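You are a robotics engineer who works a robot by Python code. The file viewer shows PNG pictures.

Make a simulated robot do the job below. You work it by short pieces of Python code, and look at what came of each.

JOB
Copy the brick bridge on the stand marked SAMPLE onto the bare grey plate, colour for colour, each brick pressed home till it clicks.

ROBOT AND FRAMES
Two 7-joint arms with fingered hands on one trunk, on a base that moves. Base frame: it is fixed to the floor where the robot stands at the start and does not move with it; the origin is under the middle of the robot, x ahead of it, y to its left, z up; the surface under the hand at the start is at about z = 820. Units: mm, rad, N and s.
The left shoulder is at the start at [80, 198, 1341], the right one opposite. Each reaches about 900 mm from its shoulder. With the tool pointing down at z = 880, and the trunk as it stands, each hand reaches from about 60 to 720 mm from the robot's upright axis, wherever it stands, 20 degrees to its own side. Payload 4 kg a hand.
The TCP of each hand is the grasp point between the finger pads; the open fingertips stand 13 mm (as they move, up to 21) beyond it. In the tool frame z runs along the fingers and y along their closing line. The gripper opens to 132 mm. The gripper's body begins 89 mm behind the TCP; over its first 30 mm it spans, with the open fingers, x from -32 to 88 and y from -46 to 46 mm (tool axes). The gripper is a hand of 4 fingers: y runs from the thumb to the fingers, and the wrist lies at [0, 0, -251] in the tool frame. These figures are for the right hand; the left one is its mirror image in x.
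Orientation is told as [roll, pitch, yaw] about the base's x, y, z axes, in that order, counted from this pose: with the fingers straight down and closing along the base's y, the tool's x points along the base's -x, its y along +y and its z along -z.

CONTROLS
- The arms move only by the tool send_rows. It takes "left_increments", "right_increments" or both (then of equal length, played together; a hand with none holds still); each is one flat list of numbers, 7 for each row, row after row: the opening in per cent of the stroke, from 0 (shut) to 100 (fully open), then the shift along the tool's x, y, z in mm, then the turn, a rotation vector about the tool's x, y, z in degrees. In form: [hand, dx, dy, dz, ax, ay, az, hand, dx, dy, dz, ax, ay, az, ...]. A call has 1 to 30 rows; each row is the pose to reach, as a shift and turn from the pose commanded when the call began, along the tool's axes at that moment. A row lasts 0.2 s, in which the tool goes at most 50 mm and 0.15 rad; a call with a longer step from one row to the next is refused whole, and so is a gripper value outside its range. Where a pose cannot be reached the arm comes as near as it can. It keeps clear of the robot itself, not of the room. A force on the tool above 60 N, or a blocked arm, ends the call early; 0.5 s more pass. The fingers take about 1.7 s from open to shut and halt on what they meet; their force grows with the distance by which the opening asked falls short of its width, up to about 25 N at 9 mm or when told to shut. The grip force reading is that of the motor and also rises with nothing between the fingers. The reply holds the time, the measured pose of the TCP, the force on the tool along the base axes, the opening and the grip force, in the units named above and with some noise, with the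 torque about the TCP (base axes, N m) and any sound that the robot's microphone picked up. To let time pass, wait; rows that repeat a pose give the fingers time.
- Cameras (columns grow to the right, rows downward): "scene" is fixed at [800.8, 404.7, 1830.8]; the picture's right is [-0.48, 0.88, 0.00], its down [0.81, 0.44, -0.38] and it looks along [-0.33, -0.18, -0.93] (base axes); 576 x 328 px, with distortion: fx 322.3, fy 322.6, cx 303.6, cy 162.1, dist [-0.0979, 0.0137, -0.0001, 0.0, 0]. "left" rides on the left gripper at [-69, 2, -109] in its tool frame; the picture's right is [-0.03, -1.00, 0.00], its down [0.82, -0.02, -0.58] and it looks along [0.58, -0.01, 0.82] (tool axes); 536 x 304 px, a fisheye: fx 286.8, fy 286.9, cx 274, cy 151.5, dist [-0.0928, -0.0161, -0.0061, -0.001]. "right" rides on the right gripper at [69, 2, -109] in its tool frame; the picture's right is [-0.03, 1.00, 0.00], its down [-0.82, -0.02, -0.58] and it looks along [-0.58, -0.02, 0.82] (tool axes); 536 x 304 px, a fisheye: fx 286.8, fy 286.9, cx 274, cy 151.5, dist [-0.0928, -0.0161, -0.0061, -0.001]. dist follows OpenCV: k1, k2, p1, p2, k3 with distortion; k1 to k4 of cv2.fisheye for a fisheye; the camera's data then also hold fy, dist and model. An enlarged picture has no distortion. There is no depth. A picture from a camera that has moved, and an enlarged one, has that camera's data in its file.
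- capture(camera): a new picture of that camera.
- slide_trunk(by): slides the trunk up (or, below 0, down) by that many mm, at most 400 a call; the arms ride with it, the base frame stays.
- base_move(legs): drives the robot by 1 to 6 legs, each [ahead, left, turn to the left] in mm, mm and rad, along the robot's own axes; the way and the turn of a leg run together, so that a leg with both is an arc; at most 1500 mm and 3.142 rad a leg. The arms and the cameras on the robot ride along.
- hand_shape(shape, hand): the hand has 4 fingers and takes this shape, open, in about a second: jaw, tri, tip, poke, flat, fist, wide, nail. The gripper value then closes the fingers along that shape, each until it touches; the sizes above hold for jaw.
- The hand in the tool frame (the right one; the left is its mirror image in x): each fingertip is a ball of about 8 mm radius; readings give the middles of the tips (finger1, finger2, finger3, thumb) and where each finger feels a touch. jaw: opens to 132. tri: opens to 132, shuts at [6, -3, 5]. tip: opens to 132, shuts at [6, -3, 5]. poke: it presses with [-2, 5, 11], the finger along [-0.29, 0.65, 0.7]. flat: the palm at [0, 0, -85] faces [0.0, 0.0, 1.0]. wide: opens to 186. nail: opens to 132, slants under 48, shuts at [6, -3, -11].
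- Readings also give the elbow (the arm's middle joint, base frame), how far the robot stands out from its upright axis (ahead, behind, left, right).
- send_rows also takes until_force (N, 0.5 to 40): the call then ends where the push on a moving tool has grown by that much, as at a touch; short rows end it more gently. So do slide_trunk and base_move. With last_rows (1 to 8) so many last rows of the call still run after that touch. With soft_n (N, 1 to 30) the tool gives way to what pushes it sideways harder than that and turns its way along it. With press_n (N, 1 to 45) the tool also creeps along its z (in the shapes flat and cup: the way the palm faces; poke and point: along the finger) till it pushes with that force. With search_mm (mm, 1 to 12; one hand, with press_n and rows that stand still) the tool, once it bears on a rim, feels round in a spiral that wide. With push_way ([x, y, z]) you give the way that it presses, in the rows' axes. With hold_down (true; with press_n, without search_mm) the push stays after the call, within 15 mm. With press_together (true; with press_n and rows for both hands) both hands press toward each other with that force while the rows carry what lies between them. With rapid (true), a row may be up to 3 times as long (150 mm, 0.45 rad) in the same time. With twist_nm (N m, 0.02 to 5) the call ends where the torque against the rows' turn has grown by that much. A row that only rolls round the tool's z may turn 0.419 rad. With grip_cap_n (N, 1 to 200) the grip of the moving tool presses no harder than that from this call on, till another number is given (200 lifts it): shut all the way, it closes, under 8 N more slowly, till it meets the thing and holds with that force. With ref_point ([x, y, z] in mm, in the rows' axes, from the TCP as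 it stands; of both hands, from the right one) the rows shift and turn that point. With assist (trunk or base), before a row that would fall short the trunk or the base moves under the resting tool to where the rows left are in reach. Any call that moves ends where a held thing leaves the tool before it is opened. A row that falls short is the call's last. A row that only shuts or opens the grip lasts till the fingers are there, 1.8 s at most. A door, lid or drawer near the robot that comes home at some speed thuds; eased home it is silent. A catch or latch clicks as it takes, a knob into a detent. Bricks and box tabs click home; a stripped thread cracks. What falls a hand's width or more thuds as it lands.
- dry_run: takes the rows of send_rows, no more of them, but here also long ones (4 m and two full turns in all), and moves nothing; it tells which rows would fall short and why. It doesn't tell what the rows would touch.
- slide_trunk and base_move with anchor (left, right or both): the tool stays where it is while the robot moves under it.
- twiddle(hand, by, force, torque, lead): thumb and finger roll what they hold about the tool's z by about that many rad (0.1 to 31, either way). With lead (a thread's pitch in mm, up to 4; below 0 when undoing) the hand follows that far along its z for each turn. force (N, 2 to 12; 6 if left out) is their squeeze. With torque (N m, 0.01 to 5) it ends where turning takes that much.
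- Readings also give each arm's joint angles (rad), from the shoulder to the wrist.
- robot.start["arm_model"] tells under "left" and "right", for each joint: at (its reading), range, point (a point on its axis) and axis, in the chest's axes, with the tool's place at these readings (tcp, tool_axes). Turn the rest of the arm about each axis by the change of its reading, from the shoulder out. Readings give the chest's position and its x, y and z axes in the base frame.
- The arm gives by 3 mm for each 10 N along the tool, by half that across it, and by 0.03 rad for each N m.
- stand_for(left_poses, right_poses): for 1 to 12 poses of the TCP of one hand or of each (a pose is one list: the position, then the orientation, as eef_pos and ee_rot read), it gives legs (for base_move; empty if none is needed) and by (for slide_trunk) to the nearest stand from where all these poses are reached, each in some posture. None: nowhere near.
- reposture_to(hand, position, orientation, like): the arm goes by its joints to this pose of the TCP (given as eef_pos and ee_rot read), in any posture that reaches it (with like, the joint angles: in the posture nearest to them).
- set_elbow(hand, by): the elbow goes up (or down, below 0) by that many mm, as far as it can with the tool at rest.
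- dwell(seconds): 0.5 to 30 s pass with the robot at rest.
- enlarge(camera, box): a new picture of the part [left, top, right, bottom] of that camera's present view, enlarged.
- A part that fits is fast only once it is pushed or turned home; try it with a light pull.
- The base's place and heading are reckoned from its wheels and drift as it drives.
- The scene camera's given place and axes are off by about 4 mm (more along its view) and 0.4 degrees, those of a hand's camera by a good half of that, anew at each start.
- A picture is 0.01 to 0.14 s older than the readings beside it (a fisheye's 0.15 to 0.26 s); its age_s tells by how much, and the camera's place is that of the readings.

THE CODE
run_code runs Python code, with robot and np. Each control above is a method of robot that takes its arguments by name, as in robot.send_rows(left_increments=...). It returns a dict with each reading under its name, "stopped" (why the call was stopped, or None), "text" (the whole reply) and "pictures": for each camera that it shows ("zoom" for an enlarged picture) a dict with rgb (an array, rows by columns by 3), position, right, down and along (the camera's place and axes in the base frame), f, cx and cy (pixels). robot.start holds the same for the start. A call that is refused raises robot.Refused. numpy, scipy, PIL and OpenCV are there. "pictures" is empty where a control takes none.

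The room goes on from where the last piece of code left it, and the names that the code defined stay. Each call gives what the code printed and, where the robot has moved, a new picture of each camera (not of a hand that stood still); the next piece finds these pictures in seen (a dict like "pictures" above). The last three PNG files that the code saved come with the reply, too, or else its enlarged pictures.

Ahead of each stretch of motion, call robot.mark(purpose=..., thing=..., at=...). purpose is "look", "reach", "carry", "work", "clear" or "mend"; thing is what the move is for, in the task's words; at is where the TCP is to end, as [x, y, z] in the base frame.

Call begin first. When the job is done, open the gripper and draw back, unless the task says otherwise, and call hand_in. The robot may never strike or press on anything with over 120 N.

Request:
begin()

```text
The code runs in /workdir/runs/start0.
time: 0.0
left_eef_pos: [389.1, 426.7, 986.1]
left_ee_rot: [0.0, 0.003, 0.0]
left_contact_force: [0.1, 0.2, -0.8]
left_wrist_torque: [0.02, -0.03, 0.02]
left_width: 131.8
left_gripper_force: 0.0
left_shape: jaw
left_fingertips: [[-18.3, 74.3, 5.2], [17.9, 74.0, 5.4], [17.7, -74.0, 5.3], [-17.7, -74.3, 4.8]]
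left_joint angles: [0.641, -0.4, 1.407, 1.054, 1.847, 2.861, 2.777]
left_elbow: [158.2, 253.0, 1126.0]
right_eef_pos: [634.6, -41.2, 1021.1]
right_ee_rot: [-0.001, -0.001, -0.001]
right_contact_force: [0.6, -0.2, -0.6]
right_wrist_torque: [0.0, 0.01, 0.02]
right_width: 131.8
right_gripper_force: 0.0
right_shape: jaw
right_fingertips: [[18.4, 74.3, 5.4], [-17.7, 74.3, 4.7], [-17.7, -74.1, 4.1], [18.8, -74.2, 4.5]]
right_joint angles: [-0.274, 0.97, -0.134, 1.229, 1.836, 2.871, 0.539]
right_elbow: [358.4, -120.6, 1160.4]
trunk travel left (down, up): [-750.0, 90.0]
robot x, y, heading: [-1.2, 0.5, -0.003]
stands out: [695.0, 275.0, 510.0, 280.0]
chest position: [3.1, 2.4, 1340.4]
chest axes: [[1.0, 0.0, -0.0026], [0.0, 1.0, -0.001], [0.0026, 0.001, 1.0]]
at 0 s; pictures: scene, right, left
```

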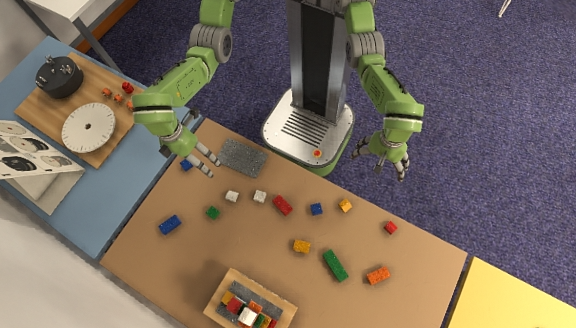

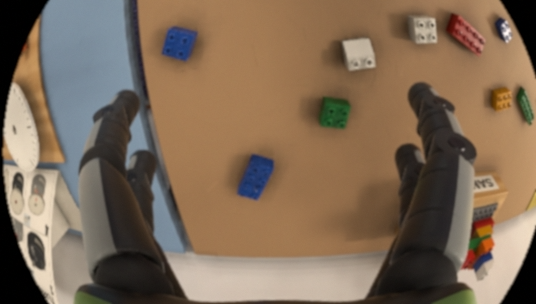

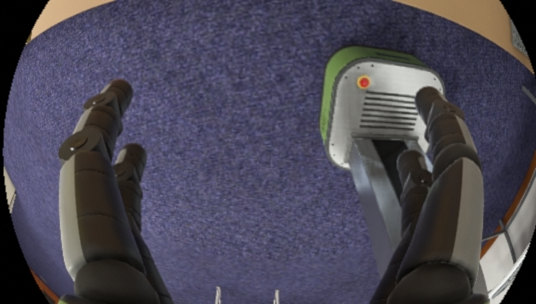

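```python
print(robot.start.keys())
for k,v in robot.start['pictures'].items():
    print(k,{a:b for a,b in v.items() if a!='rgb'})
r=robot.enlarge(camera='scene',box=[195,255,305,328])
print({a:b for a,b in r['pictures']['zoom'].items() if a!='rgb'}, r['pictures']['zoom']['rgb'].shape)
r=robot.enlarge(camera='scene',box=[150,125,290,245])
r=robot.enlarge(camera='scene',box=[265,180,415,300])
print(robot.start['arm_model'])
```

```text
dict_keys(['stopped', 'text', 'time', 'left_eef_pos', 'left_ee_rot', 'left_contact_force', 'left_wrist_torque', 'left_width', 'left_gripper_force', 'left_shape', 'left_fingertips', 'left_joint angles', 'left_elbow', 'right_eef_pos', 'right_ee_rot', 'right_contact_force', 'right_wrist_torque', 'right_width', 'right_gripper_force', 'right_shape', 'right_fingertips', 'right_joint angles', 'right_elbow', 'trunk travel left (down, up)', 'robot x, y, heading', 'stands out', 'chest position', 'chest axes', 'pictures', 'arm_model'])
scene {'position': array([ 800.8,  404.7, 1830.8]), 'right': array([-0.4759,  0.8795,  0.    ]), 'down': array([ 0.8141,  0.4405, -0.3784]), 'along': array([-0.3328, -0.18  , -0.9257]), 'f': 322.3, 'cx': 303.6, 'cy': 162.1, 'fy': 322.6, 'dist': array([-0.0979,  0.0137, -0.0001,  0.    ,  0.    ]), 'model': 'radial', 'age_s': 0.107}
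right {'position': array([ 565.4,  -39.3, 1129. ]), 'right': array([ 2.550e-02,  9.997e-01, -7.000e-04]), 'down': array([ 0.8165, -0.0204,  0.577 ]), 'along': array([ 0.5768, -0.0153, -0.8167]), 'f': 286.8, 'cx': 274.0, 'cy': 151.5, 'fy': 286.9, 'dist': array([-0.0928, -0.0161, -0.0061, -0.001 ]), 'model': 'fisheye', 'age_s': 0.222}
left {'position': array([ 460.6,  427.6, 1094.5]), 'right': array([ 0.0245, -0.9997,  0.    ]), 'down': array([-0.8159, -0.02  ,  0.5778]), 'along': array([-0.5777, -0.0141, -0.8161]), 'f': 286.8, 'cx': 274.0, 'cy': 151.5, 'fy': 286.9, 'dist': array([-0.0928, -0.0161, -0.0061, -0.001 ]), 'model': 'fisheye', 'age_s': 0.224}
{'position': array([ 800.8,  404.7, 1830.8]), 'right': array([-0.4759,  0.8795,  0.    ]), 'down': array([ 0.8141,  0.4405, -0.3784]), 'along': array([-0.3328, -0.18  , -0.9257]), 'f': 1337.2, 'cx': 519.1, 'cy': -388.5, 'age_s': 0.107} (326, 576, 3)
{'left': {'at': [0.64001, -0.39881, 1.40674, 1.05383, 1.84726, 2.86077, 2.77752], 'range': [[-1.8675, 1.8675], [-1.15192, 2.16421], [-0.45379, 1.65806], [0.03491, 2.56563], [-2.86234, 2.86234], [-2.86234, 2.86234], [-3.00197, 3.00197]], 'point': [[76.2, 196.1, 100.6], [76.5, 196.2, 0.5], [24.6, 157.4, -154.4], [154.1, 253.7, -213.1], [236.7, 315.3, -198.5], [383.2, 424.5, -100.2], [383.5, 424.5, -170.2]], 'axis': [[-0.0026, -0.001, 1.0], [0.5972, -0.8021, 0.0008], [0.5972, -0.8021, 0.0008], [0.5972, -0.8021, 0.0008], [-0.7061, -0.5262, -0.4739], [-0.8113, -0.3089, 0.4964], [-0.0043, -0.0011, 1.0]], 'slides': [False, False, False, False, False, False, False], 'tcp': [384.3, 424.7, -351.6], 'tool_axes': [[-1.0, 0.0, -0.0043], [0.0, 1.0, 0.0011], [0.0043, 0.0011, -1.0]]}, 'right': {'at': [-0.27471, 0.97075, -0.13491, 1.22889, 1.83556, 2.87176, 0.53983], 'range': [[-1.8675, 1.8675],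 [-1.15192, 2.16421], [-0.45379, 1.65806], [0.03491, 2.56563], [-2.86234, 2.86234], [-2.86234, 2.86234], [-3.00197, 3.00197]], 'point': [[76.2, -199.0, 100.2], [76.5, -198.9, 0.1], [210.1, -161.2, -94.3], [353.5, -120.8, -179.8], [452.7, -92.8, -164.9], [628.2, -43.4, -66.1], [628.5, -43.3, -136.1]], 'axis': [[0.0026, 0.001, -1.0], [0.2712, -0.9625, -0.0003], [0.2712, -0.9625, -0.0003], [0.2712, -0.9625, -0.0003], [0.8462, 0.2383, 0.4765], [0.7451, 0.4455, -0.4963], [0.0044, 0.0012, -1.0]], 'slides': [False, False, False, False, False, False, False], 'tcp': [629.3, -43.1, -317.4], 'tool_axes': [[-1.0, 0.0001, -0.0044], [0.0001, 1.0, 0.0012], [0.0044, 0.0012, -1.0]]}}
at 0 s; pictures: 002_zoom.png, 003_zoom.png, 004_zoom.png
```

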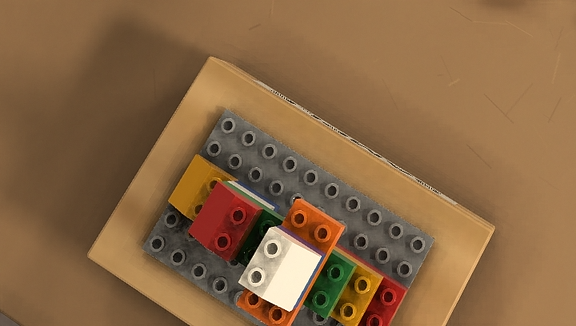

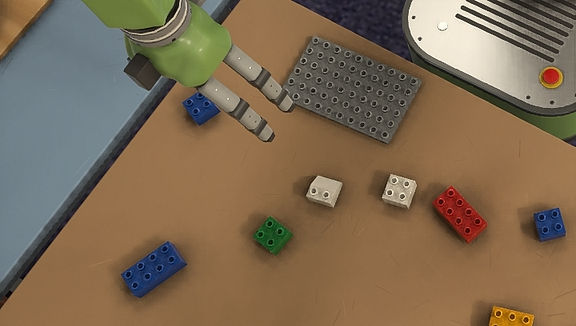

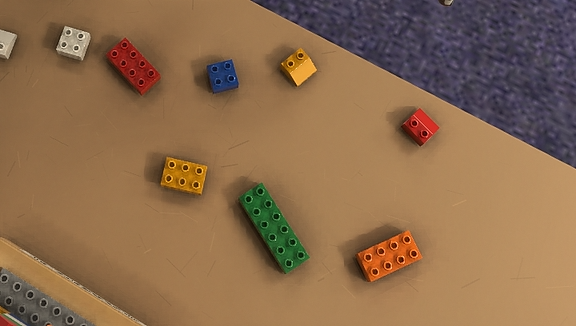

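```python
r=robot.enlarge(camera='scene',box=[214,272,294,328])
r=robot.enlarge(camera='right',box=[440,165,530,290])
r=robot.enlarge(camera='right',box=[330,0,536,130])
```

```text
at 0 s; pictures: 005_zoom.png, 006_zoom.png, 007_zoom.png
```

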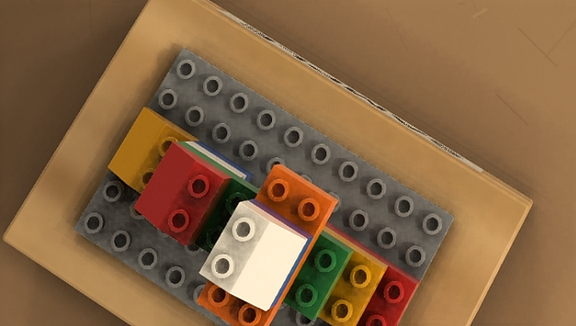

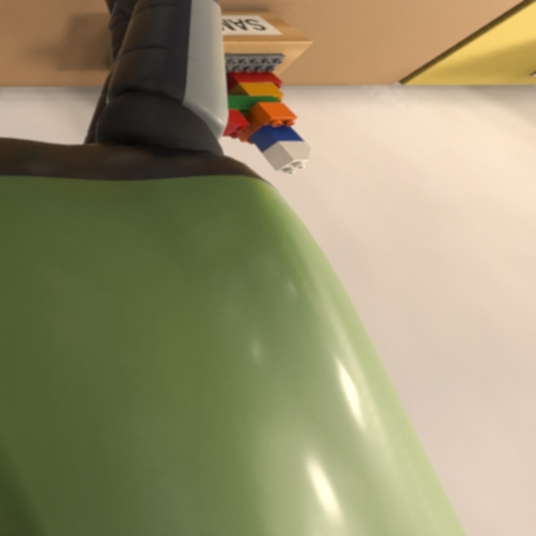

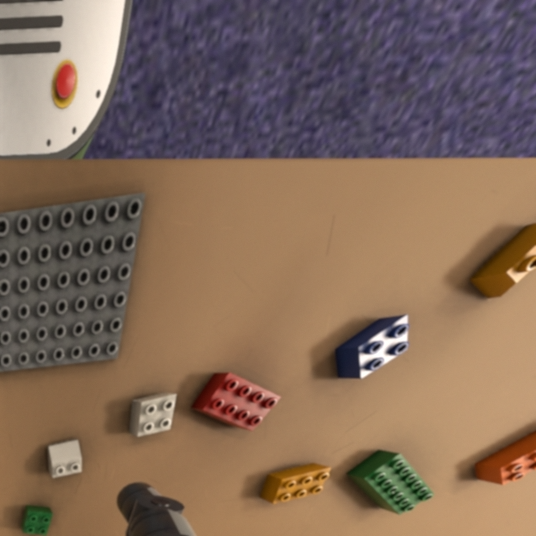

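```python
import cv2
from PIL import Image
from scipy.spatial.transform import Rotation as Rot
def proj(pic,P):
    P=np.asarray(P,float); d=P-pic['position']
    x=d@pic['right']; y=d@pic['down']; z=d@pic['along']
    f=pic['f']; fy=pic.get('fy',f); m=pic.get('model')
    if m=='fisheye':
        r=np.hypot(x,y); th=np.arctan2(r,z); k=pic['dist']
        td=th*(1+k[0]*th**2+k[1]*th**4+k[2]*th**6+k[3]*th**8)
        s=td/np.maximum(r,1e-9); u=x*s; v=y*s
    else:
        u=x/z; v=y/z
        if m=='radial':
            k=pic['dist']; r2=u*u+v*v; s=1+k[0]*r2+k[1]*r2**2+k[4]*r2**3
            u,v=u*s+2*k[2]*u*v+k[3]*(r2+2*u*u), v*s+k[2]*(r2+2*v*v)+2*k[3]*u*v
    return np.stack([pic['cx']+f*u,pic['cy']+fy*v],-1)
def ray(pic,uv):
    uv=np.asarray(uv,float).reshape(-1,2); f=pic['f']; fy=pic.get('fy',f); m=pic.get('model')
    K=np.array([[f,0,pic['cx']],[0,fy,pic['cy']],[0,0,1.]])
    if m=='fisheye': n=cv2.fisheye.undistortPoints(uv[:,None],K,np.array(pic['dist'],float))[:,0]
    elif m=='radial': n=cv2.undistortPoints(uv[:,None],K,np.array(pic['dist'],float))[:,0]
    else: n=(uv-[pic['cx'],pic['cy']])/[f,fy]
    d=n[:,:1]*pic['right']+n[:,1:]*pic['down']+pic['along']
    return d/np.linalg.norm(d,axis=1,keepdims=True)
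def back(pic,uv,z):
    d=ray(pic,uv); t=(z-pic['position'][2])/d[:,2]
    return pic['position']+d*t[:,None]
def ortho(pic,x0,x1,y0,y1,z,s):
    # top view: up=+x, left=+y
    xs=np.arange(x1,x0,-1/s); ys=np.arange(y1,y0,-1/s)
    X,Y=np.meshgrid(xs,ys,indexing='ij')
    uv=proj(pic,np.stack([X,Y,np.full_like(X,z)],-1)).astype(np.float32)
    return cv2.remap(np.ascontiguousarray(pic['rgb']),uv[...,0],uv[...,1],cv2.INTER_CUBIC)
def save(a,n): Image.fromarray(np.ascontiguousarray(a)).save(n)
S=robot.start['pictures']['scene']
o=ortho(S,250,950,-250,750,830,1.0); save(o,'o.png')
print(back(S,[[227,139],[269,153],[260,177],[217,163]],825))
for n,uv in dict(blue22a=(186,164),blue24=(169,224),green22=(213,212),wslope=(232,196),white22=(259,196),red24=(282,204),blue22b=(317,208),yslope=(345,205),rslope=(391,227),y23=(302,245),g26=(335,265),o24=(378,275)).items(): print(n,back(S,[uv],839).round())
```

```text
[[489.9720856  -67.75837379 825.        ]
 [465.93396427  89.25609145 825.        ]
 [554.88466113 107.36914428 825.        ]
 [581.87618291 -47.60579212 825.        ]]
blue22a [[ 638. -132.  839.]]
blue24 [[830. -60. 839.]]
green22 [[730.  41. 839.]]
wslope [[657.  66. 839.]]
white22 [[615. 142. 839.]]
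red24 [[603. 220. 839.]]
blue22b [[561. 323. 839.]]
yslope [[511. 397. 839.]]
rslope [[506. 554. 839.]]
y23 [[685. 336. 839.]]
g26 [[690. 451. 839.]]
o24 [[656. 576. 839.]]
at 0 s; pictures: o.png
```

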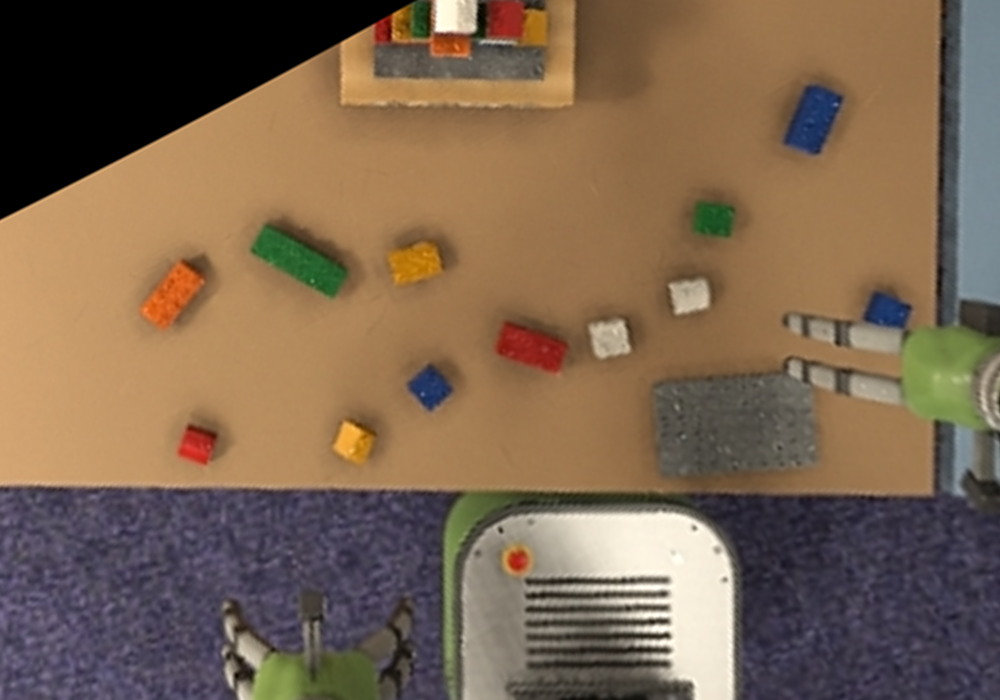

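```python
def zoom_at(cam,pic,P,half):
    uv=proj(pic,np.array(P,float)); H,W=pic['rgb'].shape[:2]
    hw,hh=half
    l=int(np.clip(uv[0]-hw,0,W-2*hw)); t=int(np.clip(uv[1]-hh,0,H-2*hh))
    return robot.enlarge(camera=cam,box=[l,t,l+2*hw,t+2*hh])['pictures']['zoom']
B0=dict(blue22a=(638,-132),blue24=(830,-60),green22=(730,41),wslope=(657,66),white22=(615,142),red24=(603,220),blue22b=(561,323),yslope=(511,397),rslope=(506,554),y23=(685,336),g26=(690,451),o24=(656,576))
Z0={}
tiles=[]
for n,(x,y) in B0.items():
    z=zoom_at('scene',S,[x,y,839],(48,27)); Z0[n]=z
    t=ortho(z,x-60,x+60,y-60,y+60,839,2.5)
    t=cv2.putText(t.copy(),n,(5,20),0,0.6,(255,255,255),1); tiles.append(t[:300,:300])
save(np.vstack([np.hstack(tiles[i*4:i*4+4]) for i in range(3)]),'tiles.png')
Z0['plate']=zoom_at('scene',S,[523,20,825],(48,27))
save(ortho(Z0['plate'],450,600,-90,130,826,4),'plate.png')
Z0['sample']=zoom_at('scene',S,[900,290,880],(48,27))
save(cv2.resize(Z0['sample']['rgb'],None,fx=2,fy=2,interpolation=cv2.INTER_CUBIC),'sample.png')
```

```text
at 0 s; pictures: tiles.png, plate.png, sample.png
```

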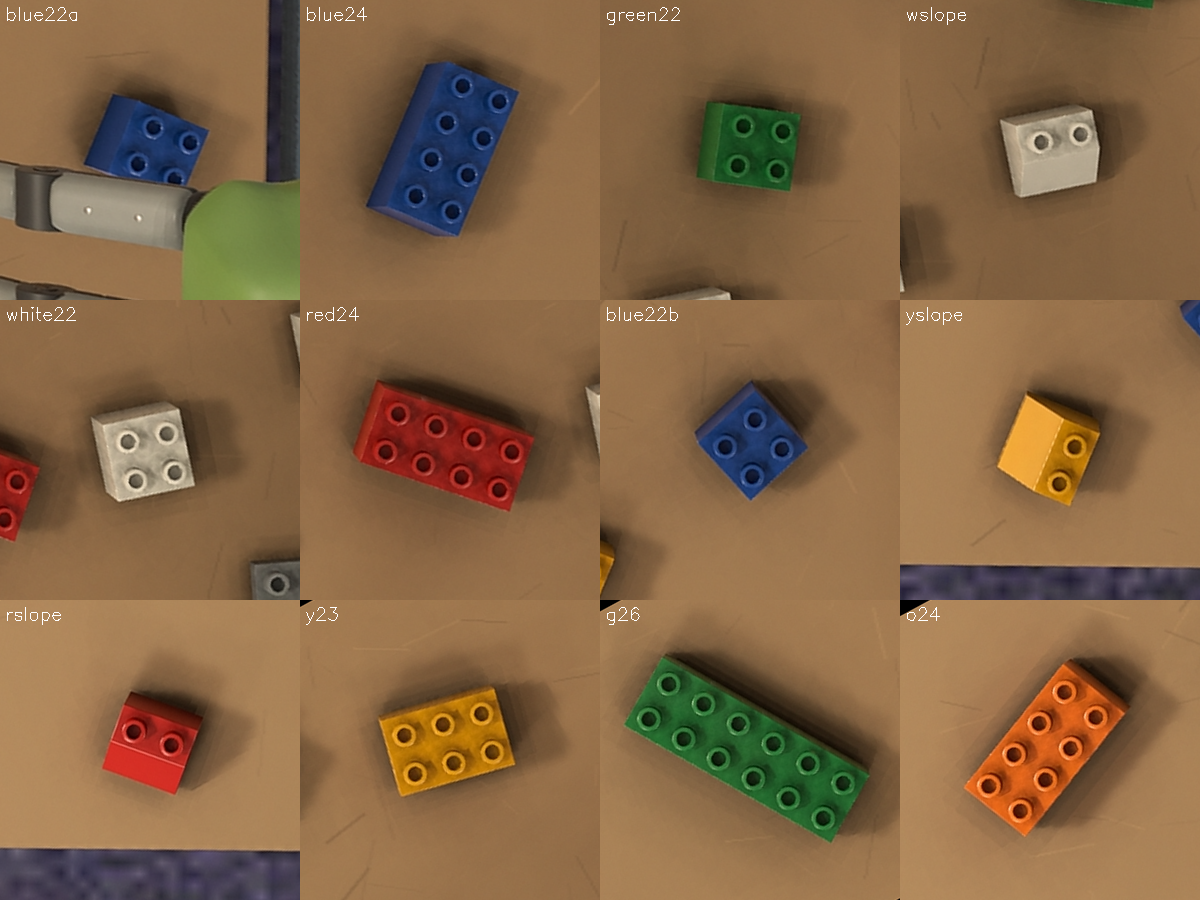

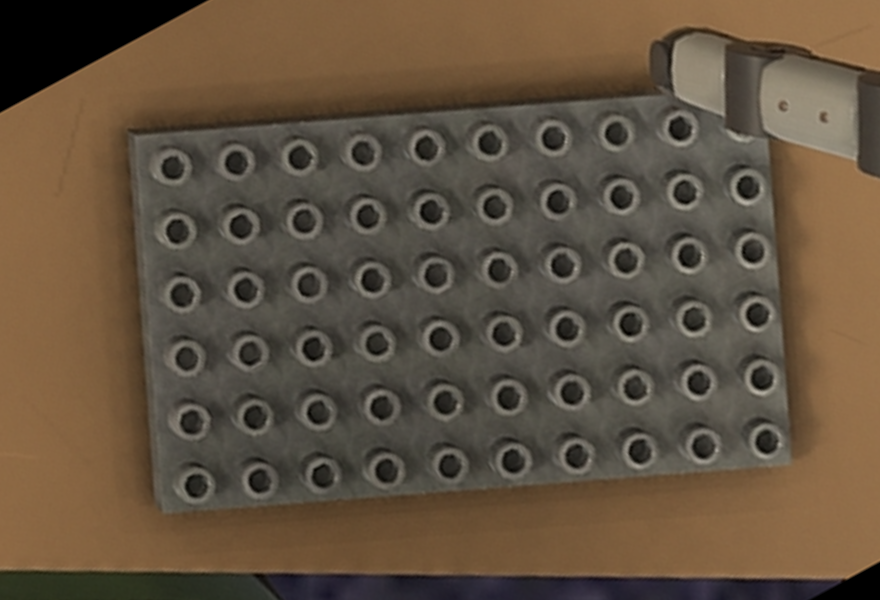

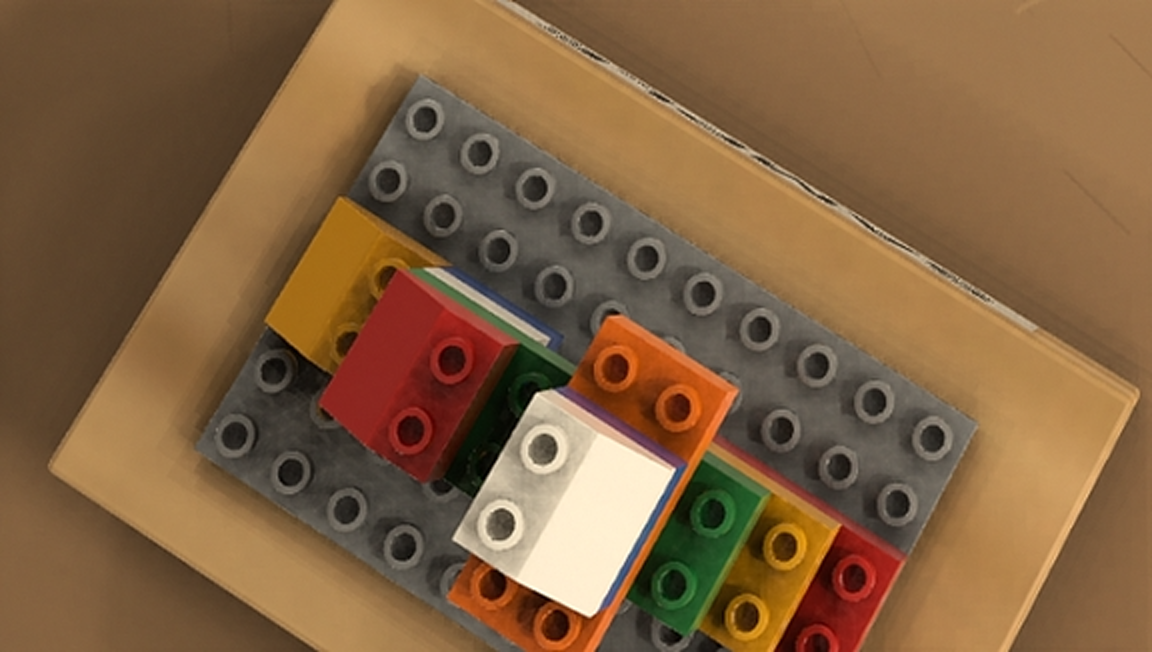

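```python
from scipy.optimize import least_squares
zs=Z0['sample']
pts={(0,0):(424,118),(1,0):(480,153),(2,0):(535,187),(3,0):(591,222),(4,0):(646,257),(5,0):(702,293),(6,0):(760,329),(7,0):(817,365),(8,0):(874,402),(9,0):(932,438),
(0,1):(388,181),(1,1):(443,215),(2,1):(498,250),(3,1):(554,285),(7,1):(781,429),(8,1):(839,466),(9,1):(897,503),(0,4):(274,371),(0,5):(236,437),(1,5):(291,472),(2,5):(347,508),(3,5):(403,546)}
def grid(p,c,r,dz=0):
    x,y,z,a=p; u=(np.asarray(r)-2.5)*16; v=(np.asarray(c)-4.5)*16
    return np.stack([x+np.cos(a)*u-np.sin(a)*v,y+np.sin(a)*u+np.cos(a)*v,z+0*u+dz],-1)
cr=np.array(list(pts)); uv=(np.array(list(pts.values()))+.5)/2-.5
f=least_squares(lambda p:(proj(zs,grid(p,cr[:,0],cr[:,1]))-uv).ravel(),[900,290,880,0]); ps=f.x; print(ps,np.abs(f.fun).max())
# model: name, c0,c1,r0,r1,layer,slope
M=[('yslope',0,1,2,3,0,-1),('blue',2,3,2,3,0,0),('red24',6,9,2,3,0,0),('white22',2,3,2,3,1,0),('y23',6,8,2,3,1,0),('g26',2,7,2,3,2,0),('rslope',2,3,2,3,3,-1),('o24',5,6,1,4,3,0),('blue',5,6,2,3,4,0),('wslope',5,6,2,3,5,1)]
H=19.2;SH=4.5
def overlay(pic,p,M,sc=2,studs=True):
    im=cv2.resize(pic['rgb'],None,fx=sc,fy=sc,interpolation=cv2.INTER_CUBIC)
    for n,c0,c1,r0,r1,l,s in M:
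        cc=[c0-.5,c1+.5,c1+.5,c0-.5]; rr=[r0-.5,r0-.5,r1+.5,r1+.5]
        q=(proj(pic,grid(p,cc,rr,(l+1)*H-SH))+.5)*sc-.5
        cv2.polylines(im,[(q*16).astype(np.int32)],True,(255,0,255),1,cv2.LINE_AA,4)
        if studs:
          for c in range(c0,c1+1):
            for r in range(r0,r1+1):
                if (s==-1 and c==c0) or (s==1 and c==c1): continue
                q=(proj(pic,grid(p,c,r,(l+1)*H))+.5)*sc-.5
                cv2.circle(im,tuple((q*16).astype(int)),32,(0,255,255),-1,cv2.LINE_AA,4)
    return im
save(overlay(zs,ps,M),'ov.png')
zp=Z0['plate']
pp={(9,5):(173,167),(8,5):(236,162),(1,5):(680,128),(9,0):(196,485),(0,0):(766,441),(0,4):(747,187),(5,2):(440,338),(5,0):(450,466),(5,5):(426,147),(9,2):(186,357),(0,2):(757,314)}
W=np.array([[600-v/4,130-u/4,826] for u,v in pp.values()]); uvp=proj(zp,W); cr=np.array(list(pp))
f=least_squares(lambda p:(proj(zp,grid(p,cr[:,0],cr[:,1]))-uvp).ravel(),[523,20,826,0]); pl0=f.x; print(pl0,np.abs(f.fun).max())
```

```text
[ 9.14730311e+02  2.99698191e+02  8.97817142e+02 -1.39413752e-02] 0.9204673710220277
[5.22314638e+02 1.02208634e+01 8.19825263e+02 7.52362746e-02] 0.4315258303952163
at 0 s; pictures: ov.png
```

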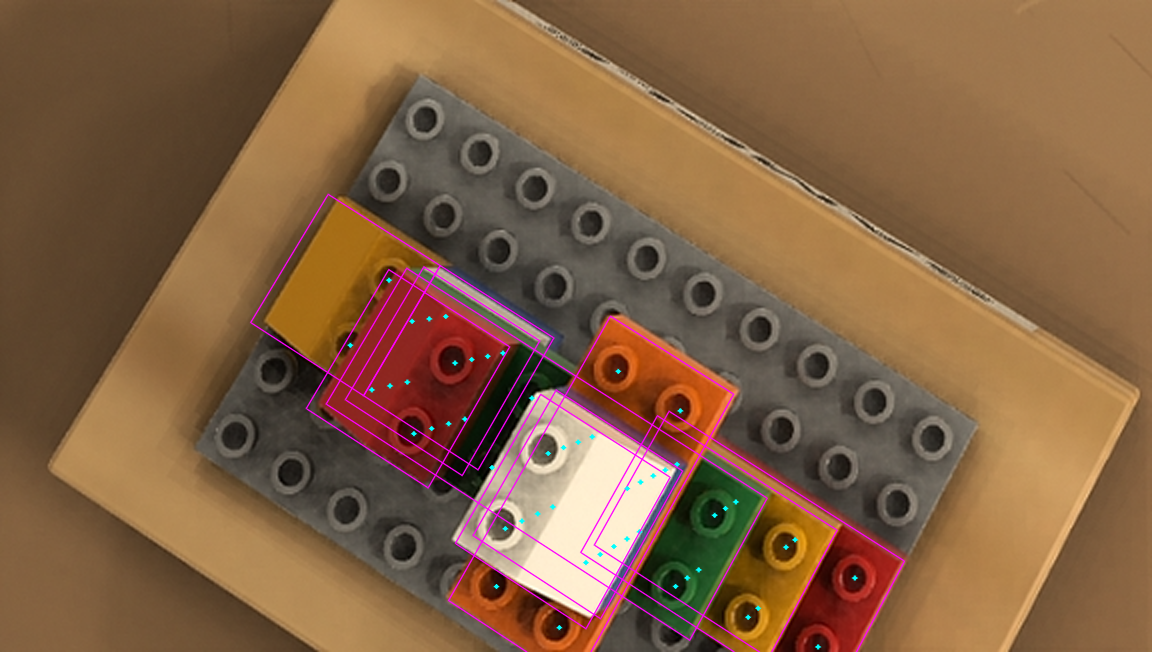

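```python
R0=np.diag([-1.,1,-1])
def Rof(rpy): return Rot.from_euler('xyz',rpy).as_matrix()@R0
def Ryaw(deg): return Rof([0,0,np.radians(deg)])
last=robot.start
def pose(r=None,h='right'):
    r=r or last
    return np.array(r[h+'_eef_pos'],float),Rof(r[h+'_ee_rot'])
def row(p0,Rb,p,R,g):
    return [float(g)]+list(map(float,Rb.T@(np.asarray(p,float)-p0)))+list(map(float,np.degrees(Rot.from_matrix(Rb.T@R).as_rotvec())))
# stud centres read in the tiles (tile px), 2.5 px/mm, z=839
T=dict(blue22a=[(153,128),(190,143),(138,165)],blue24=[(162,86),(199,101),(116,196),(153,211)],green22=[(144,125),(183,131),(138,165),(177,171)],wslope=[(141,142),(180,134)],
white22=[(127,141),(166,433-300),(136,181),(174,171)],red24=[(98,114),(211,151),(85,151),(199,189)],blue22b=[(155,119),(181,149),(152,176),(125,146)],yslope=[(174,146),(158,183)],
rslope=[(133,131),(171,144)],y23=[(104,135),(181,113),(192,151),(115,173)],g26=[(68,84),(243,183),(223,218),(48,118)],o24=[(164,91),(196,117),(120,211),(88,185)])
SUV={}
for n,l in T.items():
    x,y=B0[n]; W=np.array([[x+60-v/2.5,y+60-u/2.5,839] for u,v in l]); SUV[n]=proj(Z0[n],W)
    print(n,W[:,:2].round(1).tolist())
zr=robot.enlarge(camera='right',box=[300,0,420,130])['pictures']['zoom']
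print(back(S,[[475,258],[575,300],[450,327]],815))
for stand in [(150,400),(160,420)]:
    off=np.array([*stand,0])
    p0,Rb=pose()
    seq=[((603,220,900),-20),((603,220,828),-20),((522,60,900),-86),((522,60,832),-86),((506,554,900),-18),((506,554,828),-18),((520,200,950),40),((522,-22,900),94),((656,576,900),50),((656,576,828),50),((522,20,900),4),((638,-132,828),-22)]
    rows=sum([row(p0,Rb,np.array(p)-off,Ryaw(a),100) for p,a in seq],[])
    print(stand,robot.dry_run(right_increments=rows)['text'])
```

```text
blue22a [[646.8, -133.2], [640.8, -148.0], [632.0, -127.2]]
blue24 [[855.6, -64.8], [849.6, -79.6], [811.6, -46.4], [805.6, -61.2]]
green22 [[740.0, 43.4], [737.6, 27.8], [724.0, 45.8], [721.6, 30.2]]
wslope [[660.2, 69.6], [663.4, 54.0]]
white22 [[618.6, 151.2], [621.8, 135.6], [602.6, 147.6], [606.6, 132.4]]
red24 [[617.4, 240.8], [602.6, 195.6], [602.6, 246.0], [587.4, 200.4]]
blue22b [[573.4, 321.0], [561.4, 310.6], [550.6, 322.2], [562.6, 333.0]]
yslope [[512.6, 387.4], [497.8, 393.8]]
rslope [[513.6, 560.8], [508.4, 545.6]]
y23 [[691.0, 354.4], [699.8, 323.6], [684.6, 319.2], [675.8, 350.0]]
g26 [[716.4, 483.8], [676.8, 413.8], [662.8, 421.8], [702.8, 491.8]]
o24 [[679.6, 570.4], [669.2, 557.6], [631.6, 588.0], [642.0, 600.8]]
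[[ 465.35968401  835.09991885  815.        ]
 [ 441.18006245 1178.31455373  815.        ]
 [ 690.13722377  832.57363878  815.        ]]
(150, 400) right hand would fall short: row 8, 9 (row 8: the arm would meet the robot's body; short by 200.0 mm and 0.82 rad; another posture of the arm reaches the last pose; with assist the robot looks for a place from which the rows are in reach)
right fingertips at the last pose, as now bent (base frame): [[497.0, -458.0, 823.0], [531.0, -471.0, 823.0], [475.0, -608.0, 823.0], [442.0, -595.0, 823.0]]
(160, 420) right hand would fall short: row 8, 9 (row 8: the arm would meet the robot's body; short by 224.0 mm and 0.925 rad; another posture of the arm reaches the last pose; with assist the robot looks for a place from which the rows are in reach)
right fingertips at the last pose, as now bent (base frame): [[487.0, -478.0, 823.0], [521.0, -491.0, 823.0], [465.0, -628.0, 823.0], [432.0, -615.0, 823.0]]
at 0 s; pictures: scene, 022_zoom.png
```

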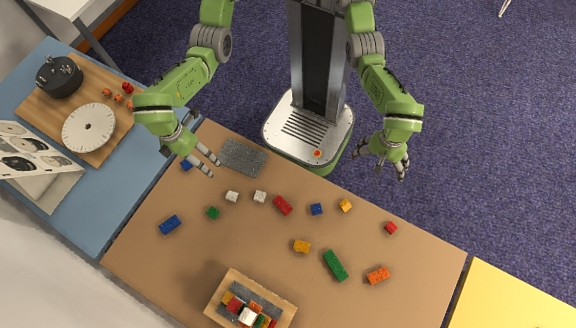

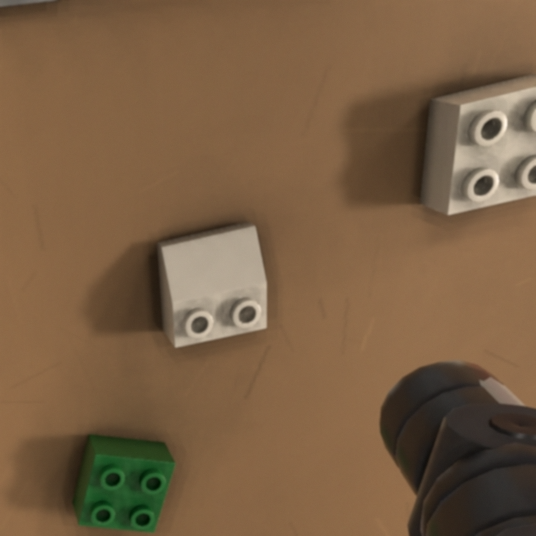

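```python
import re
def dry(seq,off=(0,0,0),h='right',r=None):
    p0,Rb=pose(r,h)
    rows=sum([row(p0,Rb,np.array(p)-np.array(off),Ryaw(a),100) for p,a in seq],[])
    try: t=robot.dry_run(**{h+'_increments':rows})['text']
    except robot.Refused as e: t='REF '+str(e)
    return t.split('\n')[0][:170]
for stand in [(150,400),(150,330),(120,400),(170,300)]:
    off=(*stand,0)
    print(stand)
    for nm,seq in dict(
     a=[((603,220,900),0),((522,-22,900),50),((522,-22,900),70)],
     b=[((603,220,900),0),((522,-22,900),50),((522,-22,900),94)],
     c=[((603,220,900),0),((522,-50,900),-86),((522,-50,830),-86),((522,20,960),-86)],
     d=[((603,220,900),0),((506,554,900),80),((506,554,900),162),((506,554,828),162),((520,300,950),40),((522,-22,900),-86)],
     e=[((603,220,900),0),((656,576,900),50),((656,576,828),50),((522,20,930),4),((522,20,880),4)]).items():
        print('  ',nm,dry(seq,off))
print(robot.dry_run(right_increments=[100,0,0,10,0,0,0]).keys())
```

```text
(150, 400)
   a every row is in reach
   b every row is in reach
   c every row is in reach
   d every row is in reach
   e every row is in reach
(150, 330)
   a every row is in reach
   b every row is in reach
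   c every row is in reach
   d every row is in reach
   e right hand would fall short: row 3 (row 3: the arm is stretched; short by 45.0 mm and 0.0 rad; another posture of the arm reaches the last pose; with assist the robot loo
(120, 400)
   a every row is in reach
   b every row is in reach
   c every row is in reach
   d every row is in reach
   e every row is in reach
(170, 300)
   a every row is in reach
   b every row is in reach
   c right hand would fall short: row 4 (row 4: the arm would meet the robot's body; short by 25.0 mm and 0.0 rad; the last pose is in reach with the trunk moved by 50.0 mm; w
   d every row is in reach
   e right hand would fall short: row 3 (row 3: the arm is stretched; short by 71.0 mm and 0.0 rad; another posture of the arm reaches the last pose; with assist the robot loo
dict_keys(['stopped', 'text', 'every row is in reach', 'right fingertips at the last pose, as now bent (base frame)', 'pictures'])
at 0 s; pictures: scene
```

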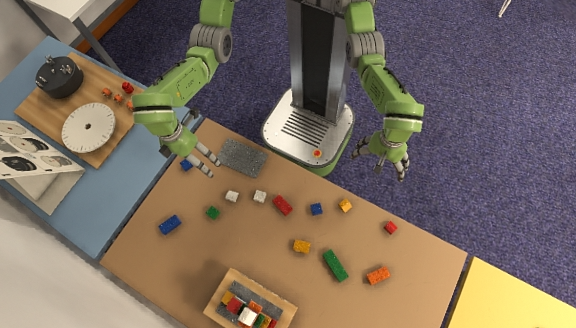

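```python
off=(120,410,0)
t=dry([((603,220,900),0),((638,-132,900),-22),((638,-132,826),-22),((522,20,980),-86),((522,20,900),-86),((656,576,900),50),((656,576,826),50)],off); print(t)
RS=robot.start['pictures']['right']
zr_plate=robot.enlarge(camera='right',box=[270,0,420,40])['pictures']['zoom']
if t.startswith('every'):
    robot.mark(purpose='reach',thing='the loose bricks',at=[755,369,1021])
    last=robot.base_move(legs=[[120,410,0]]); print(last['text'])
```

```text
every row is in reach
time: 3.0
left_eef_pos: [508.2, 836.3, 987.1]
left_ee_rot: [0.002, 0.003, 0.002]
left_contact_force: [0.8, 0.0, -0.5]
left_wrist_torque: [-0.01, 0.03, 0.02]
left_width: 131.8
left_gripper_force: 0.1
left_shape: jaw
left_fingertips: [[-18.3, 74.3, 5.2], [17.9, 74.0, 5.4], [17.7, -74.0, 5.3], [-17.7, -74.3, 4.8]]
left_joint angles: [0.639, -0.4, 1.412, 1.051, 1.845, 2.864, 2.777]
left_elbow: [277.8, 667.9, 1128.4]
right_eef_pos: [754.5, 369.0, 1019.4]
right_ee_rot: [0.001, -0.001, -0.001]
right_contact_force: [0.1, -0.8, -0.1]
right_wrist_torque: [0.01, 0.0, -0.03]
right_width: 131.8
right_gripper_force: 0.0
right_shape: jaw
right_fingertips: [[18.4, 74.3, 5.4], [-17.7, 74.3, 4.7], [-17.7, -74.1, 4.1], [18.8, -74.2, 4.5]]
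right_joint angles: [-0.274, 0.97, -0.134, 1.229, 1.831, 2.876, 0.534]
right_elbow: [478.5, 293.7, 1161.6]
trunk travel left (down, up): [-750.0, 90.0]
robot x, y, heading: [118.1, 410.6, 0.003]
stands out: [694.0, 275.0, 508.0, 283.0]
chest position: [122.4, 410.7, 1340.5]
chest axes: [[1.0, 0.0011, -0.0017], [-0.0011, 1.0, 0.0011], [0.0017, -0.0011, 1.0]]
at 3 s; pictures: scene, right, left, 049_zoom.png
```

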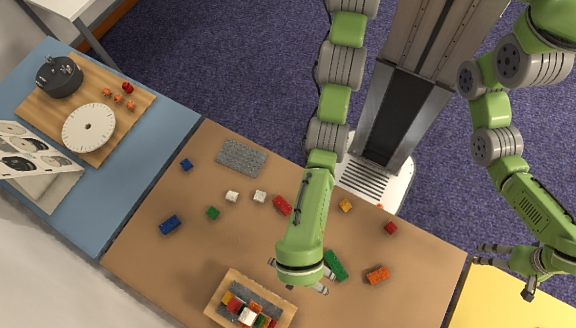

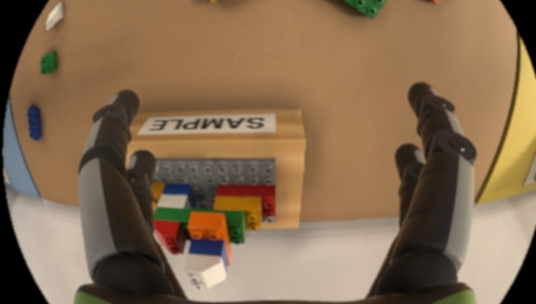

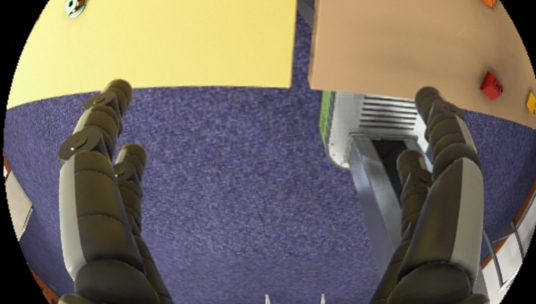

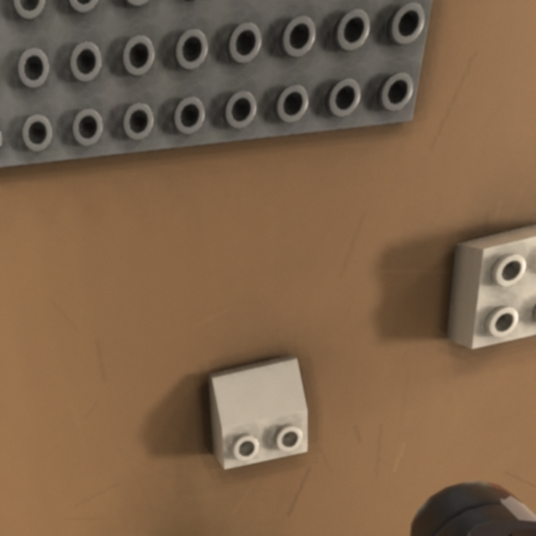

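```python
zs2=robot.enlarge(camera='right',box=[140,150,290,300])['pictures']['zoom']
save(cv2.resize(zs2['rgb'],None,fx=2,fy=2,interpolation=cv2.INTER_CUBIC)[::-1,::-1],'s2.png')
save(overlay(zs2,ps,M,studs=False)[::-1,::-1],'s3.png')
```

```text
at 3 s; pictures: s2.png, s3.png
```

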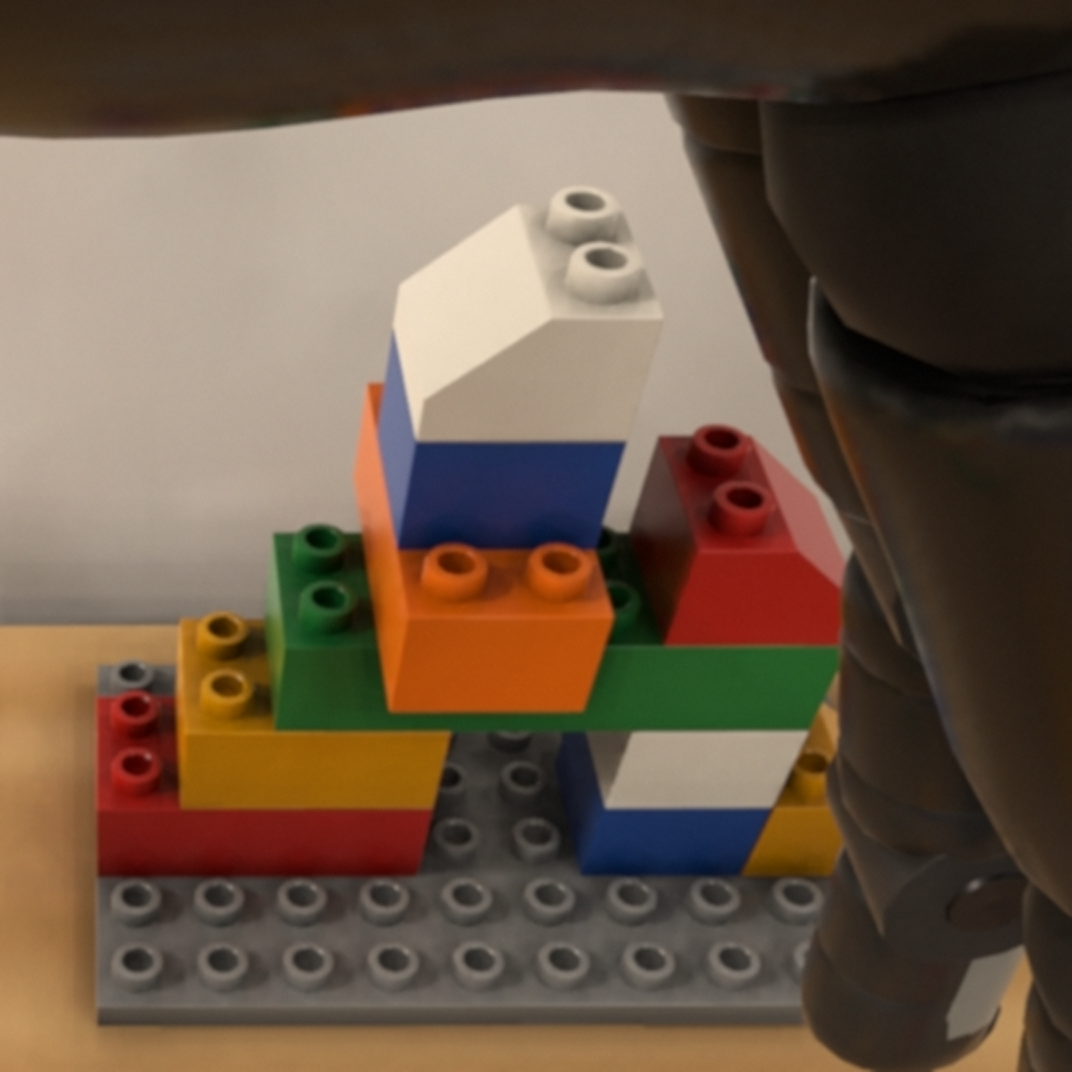

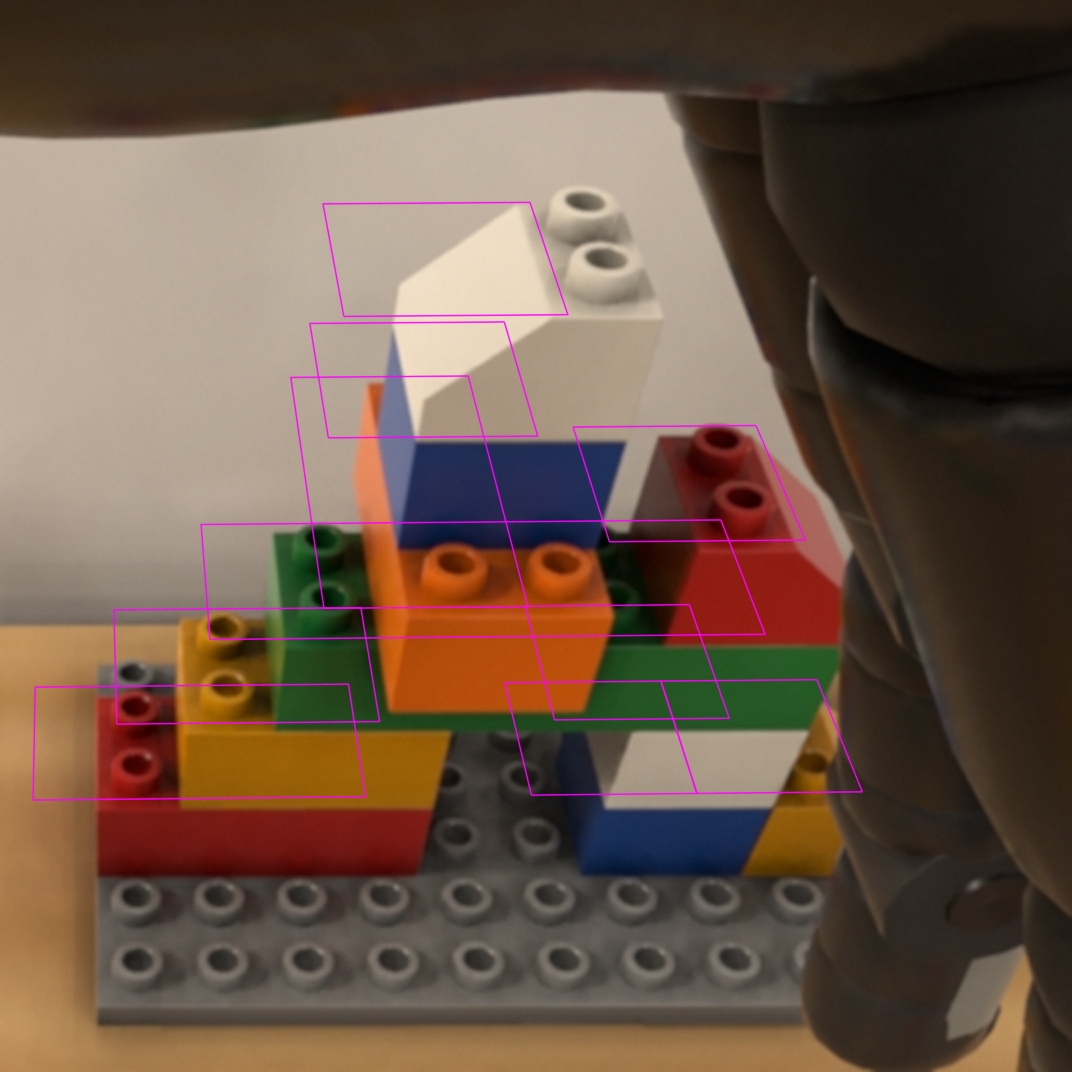

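```python
def tips_world(r):
    p,R=pose(r); return p+np.array(r['right_fingertips'])@R.T
cap=robot.capture(camera='right'); RP=cap['pictures']['right']; print(cap.keys())
tw=tips_world(last); ims=[]; ZT=[]
for t in tw:
    z=zoom_at('right',RP,t,(25,25)); ZT.append(z)
    im=z['rgb'].copy(); im=(255*(im/255.)**0.6).astype(np.uint8)
    d=t-z['position']; D=np.linalg.norm(d); d/=D; a=np.cross(d,[1,0,0]); a/=np.linalg.norm(a); b=np.cross(d,a)
    th=np.linspace(0,2*np.pi,60)[:,None]
    for q in proj(z,t+8*(np.cos(th)*a+np.sin(th)*b)): cv2.circle(im,tuple(q.round().astype(int)),1,(0,255,0),-1)
    ims.append(im); print(im.shape,z['f'],z['cx'],z['cy'],z['along'])
save(np.vstack([np.hstack(ims[:2]),np.hstack(ims[2:])]),'tips.png')
```

```text
dict_keys(['stopped', 'text', 'taken', 'pictures'])
(536, 536, 3) 1859.6 -856.0 680.4 [ 0.5766 -0.015  -0.8169]
(536, 536, 3) 1999.5 -778.2 214.2 [ 0.5766 -0.015  -0.8169]
(536, 536, 3) 1999.5 1315.4 164.9 [ 0.5766 -0.015  -0.8169]
(536, 536, 3) 1842.6 1415.1 624.9 [ 0.5766 -0.015  -0.8169]
at 3 s; pictures: tips.png
```

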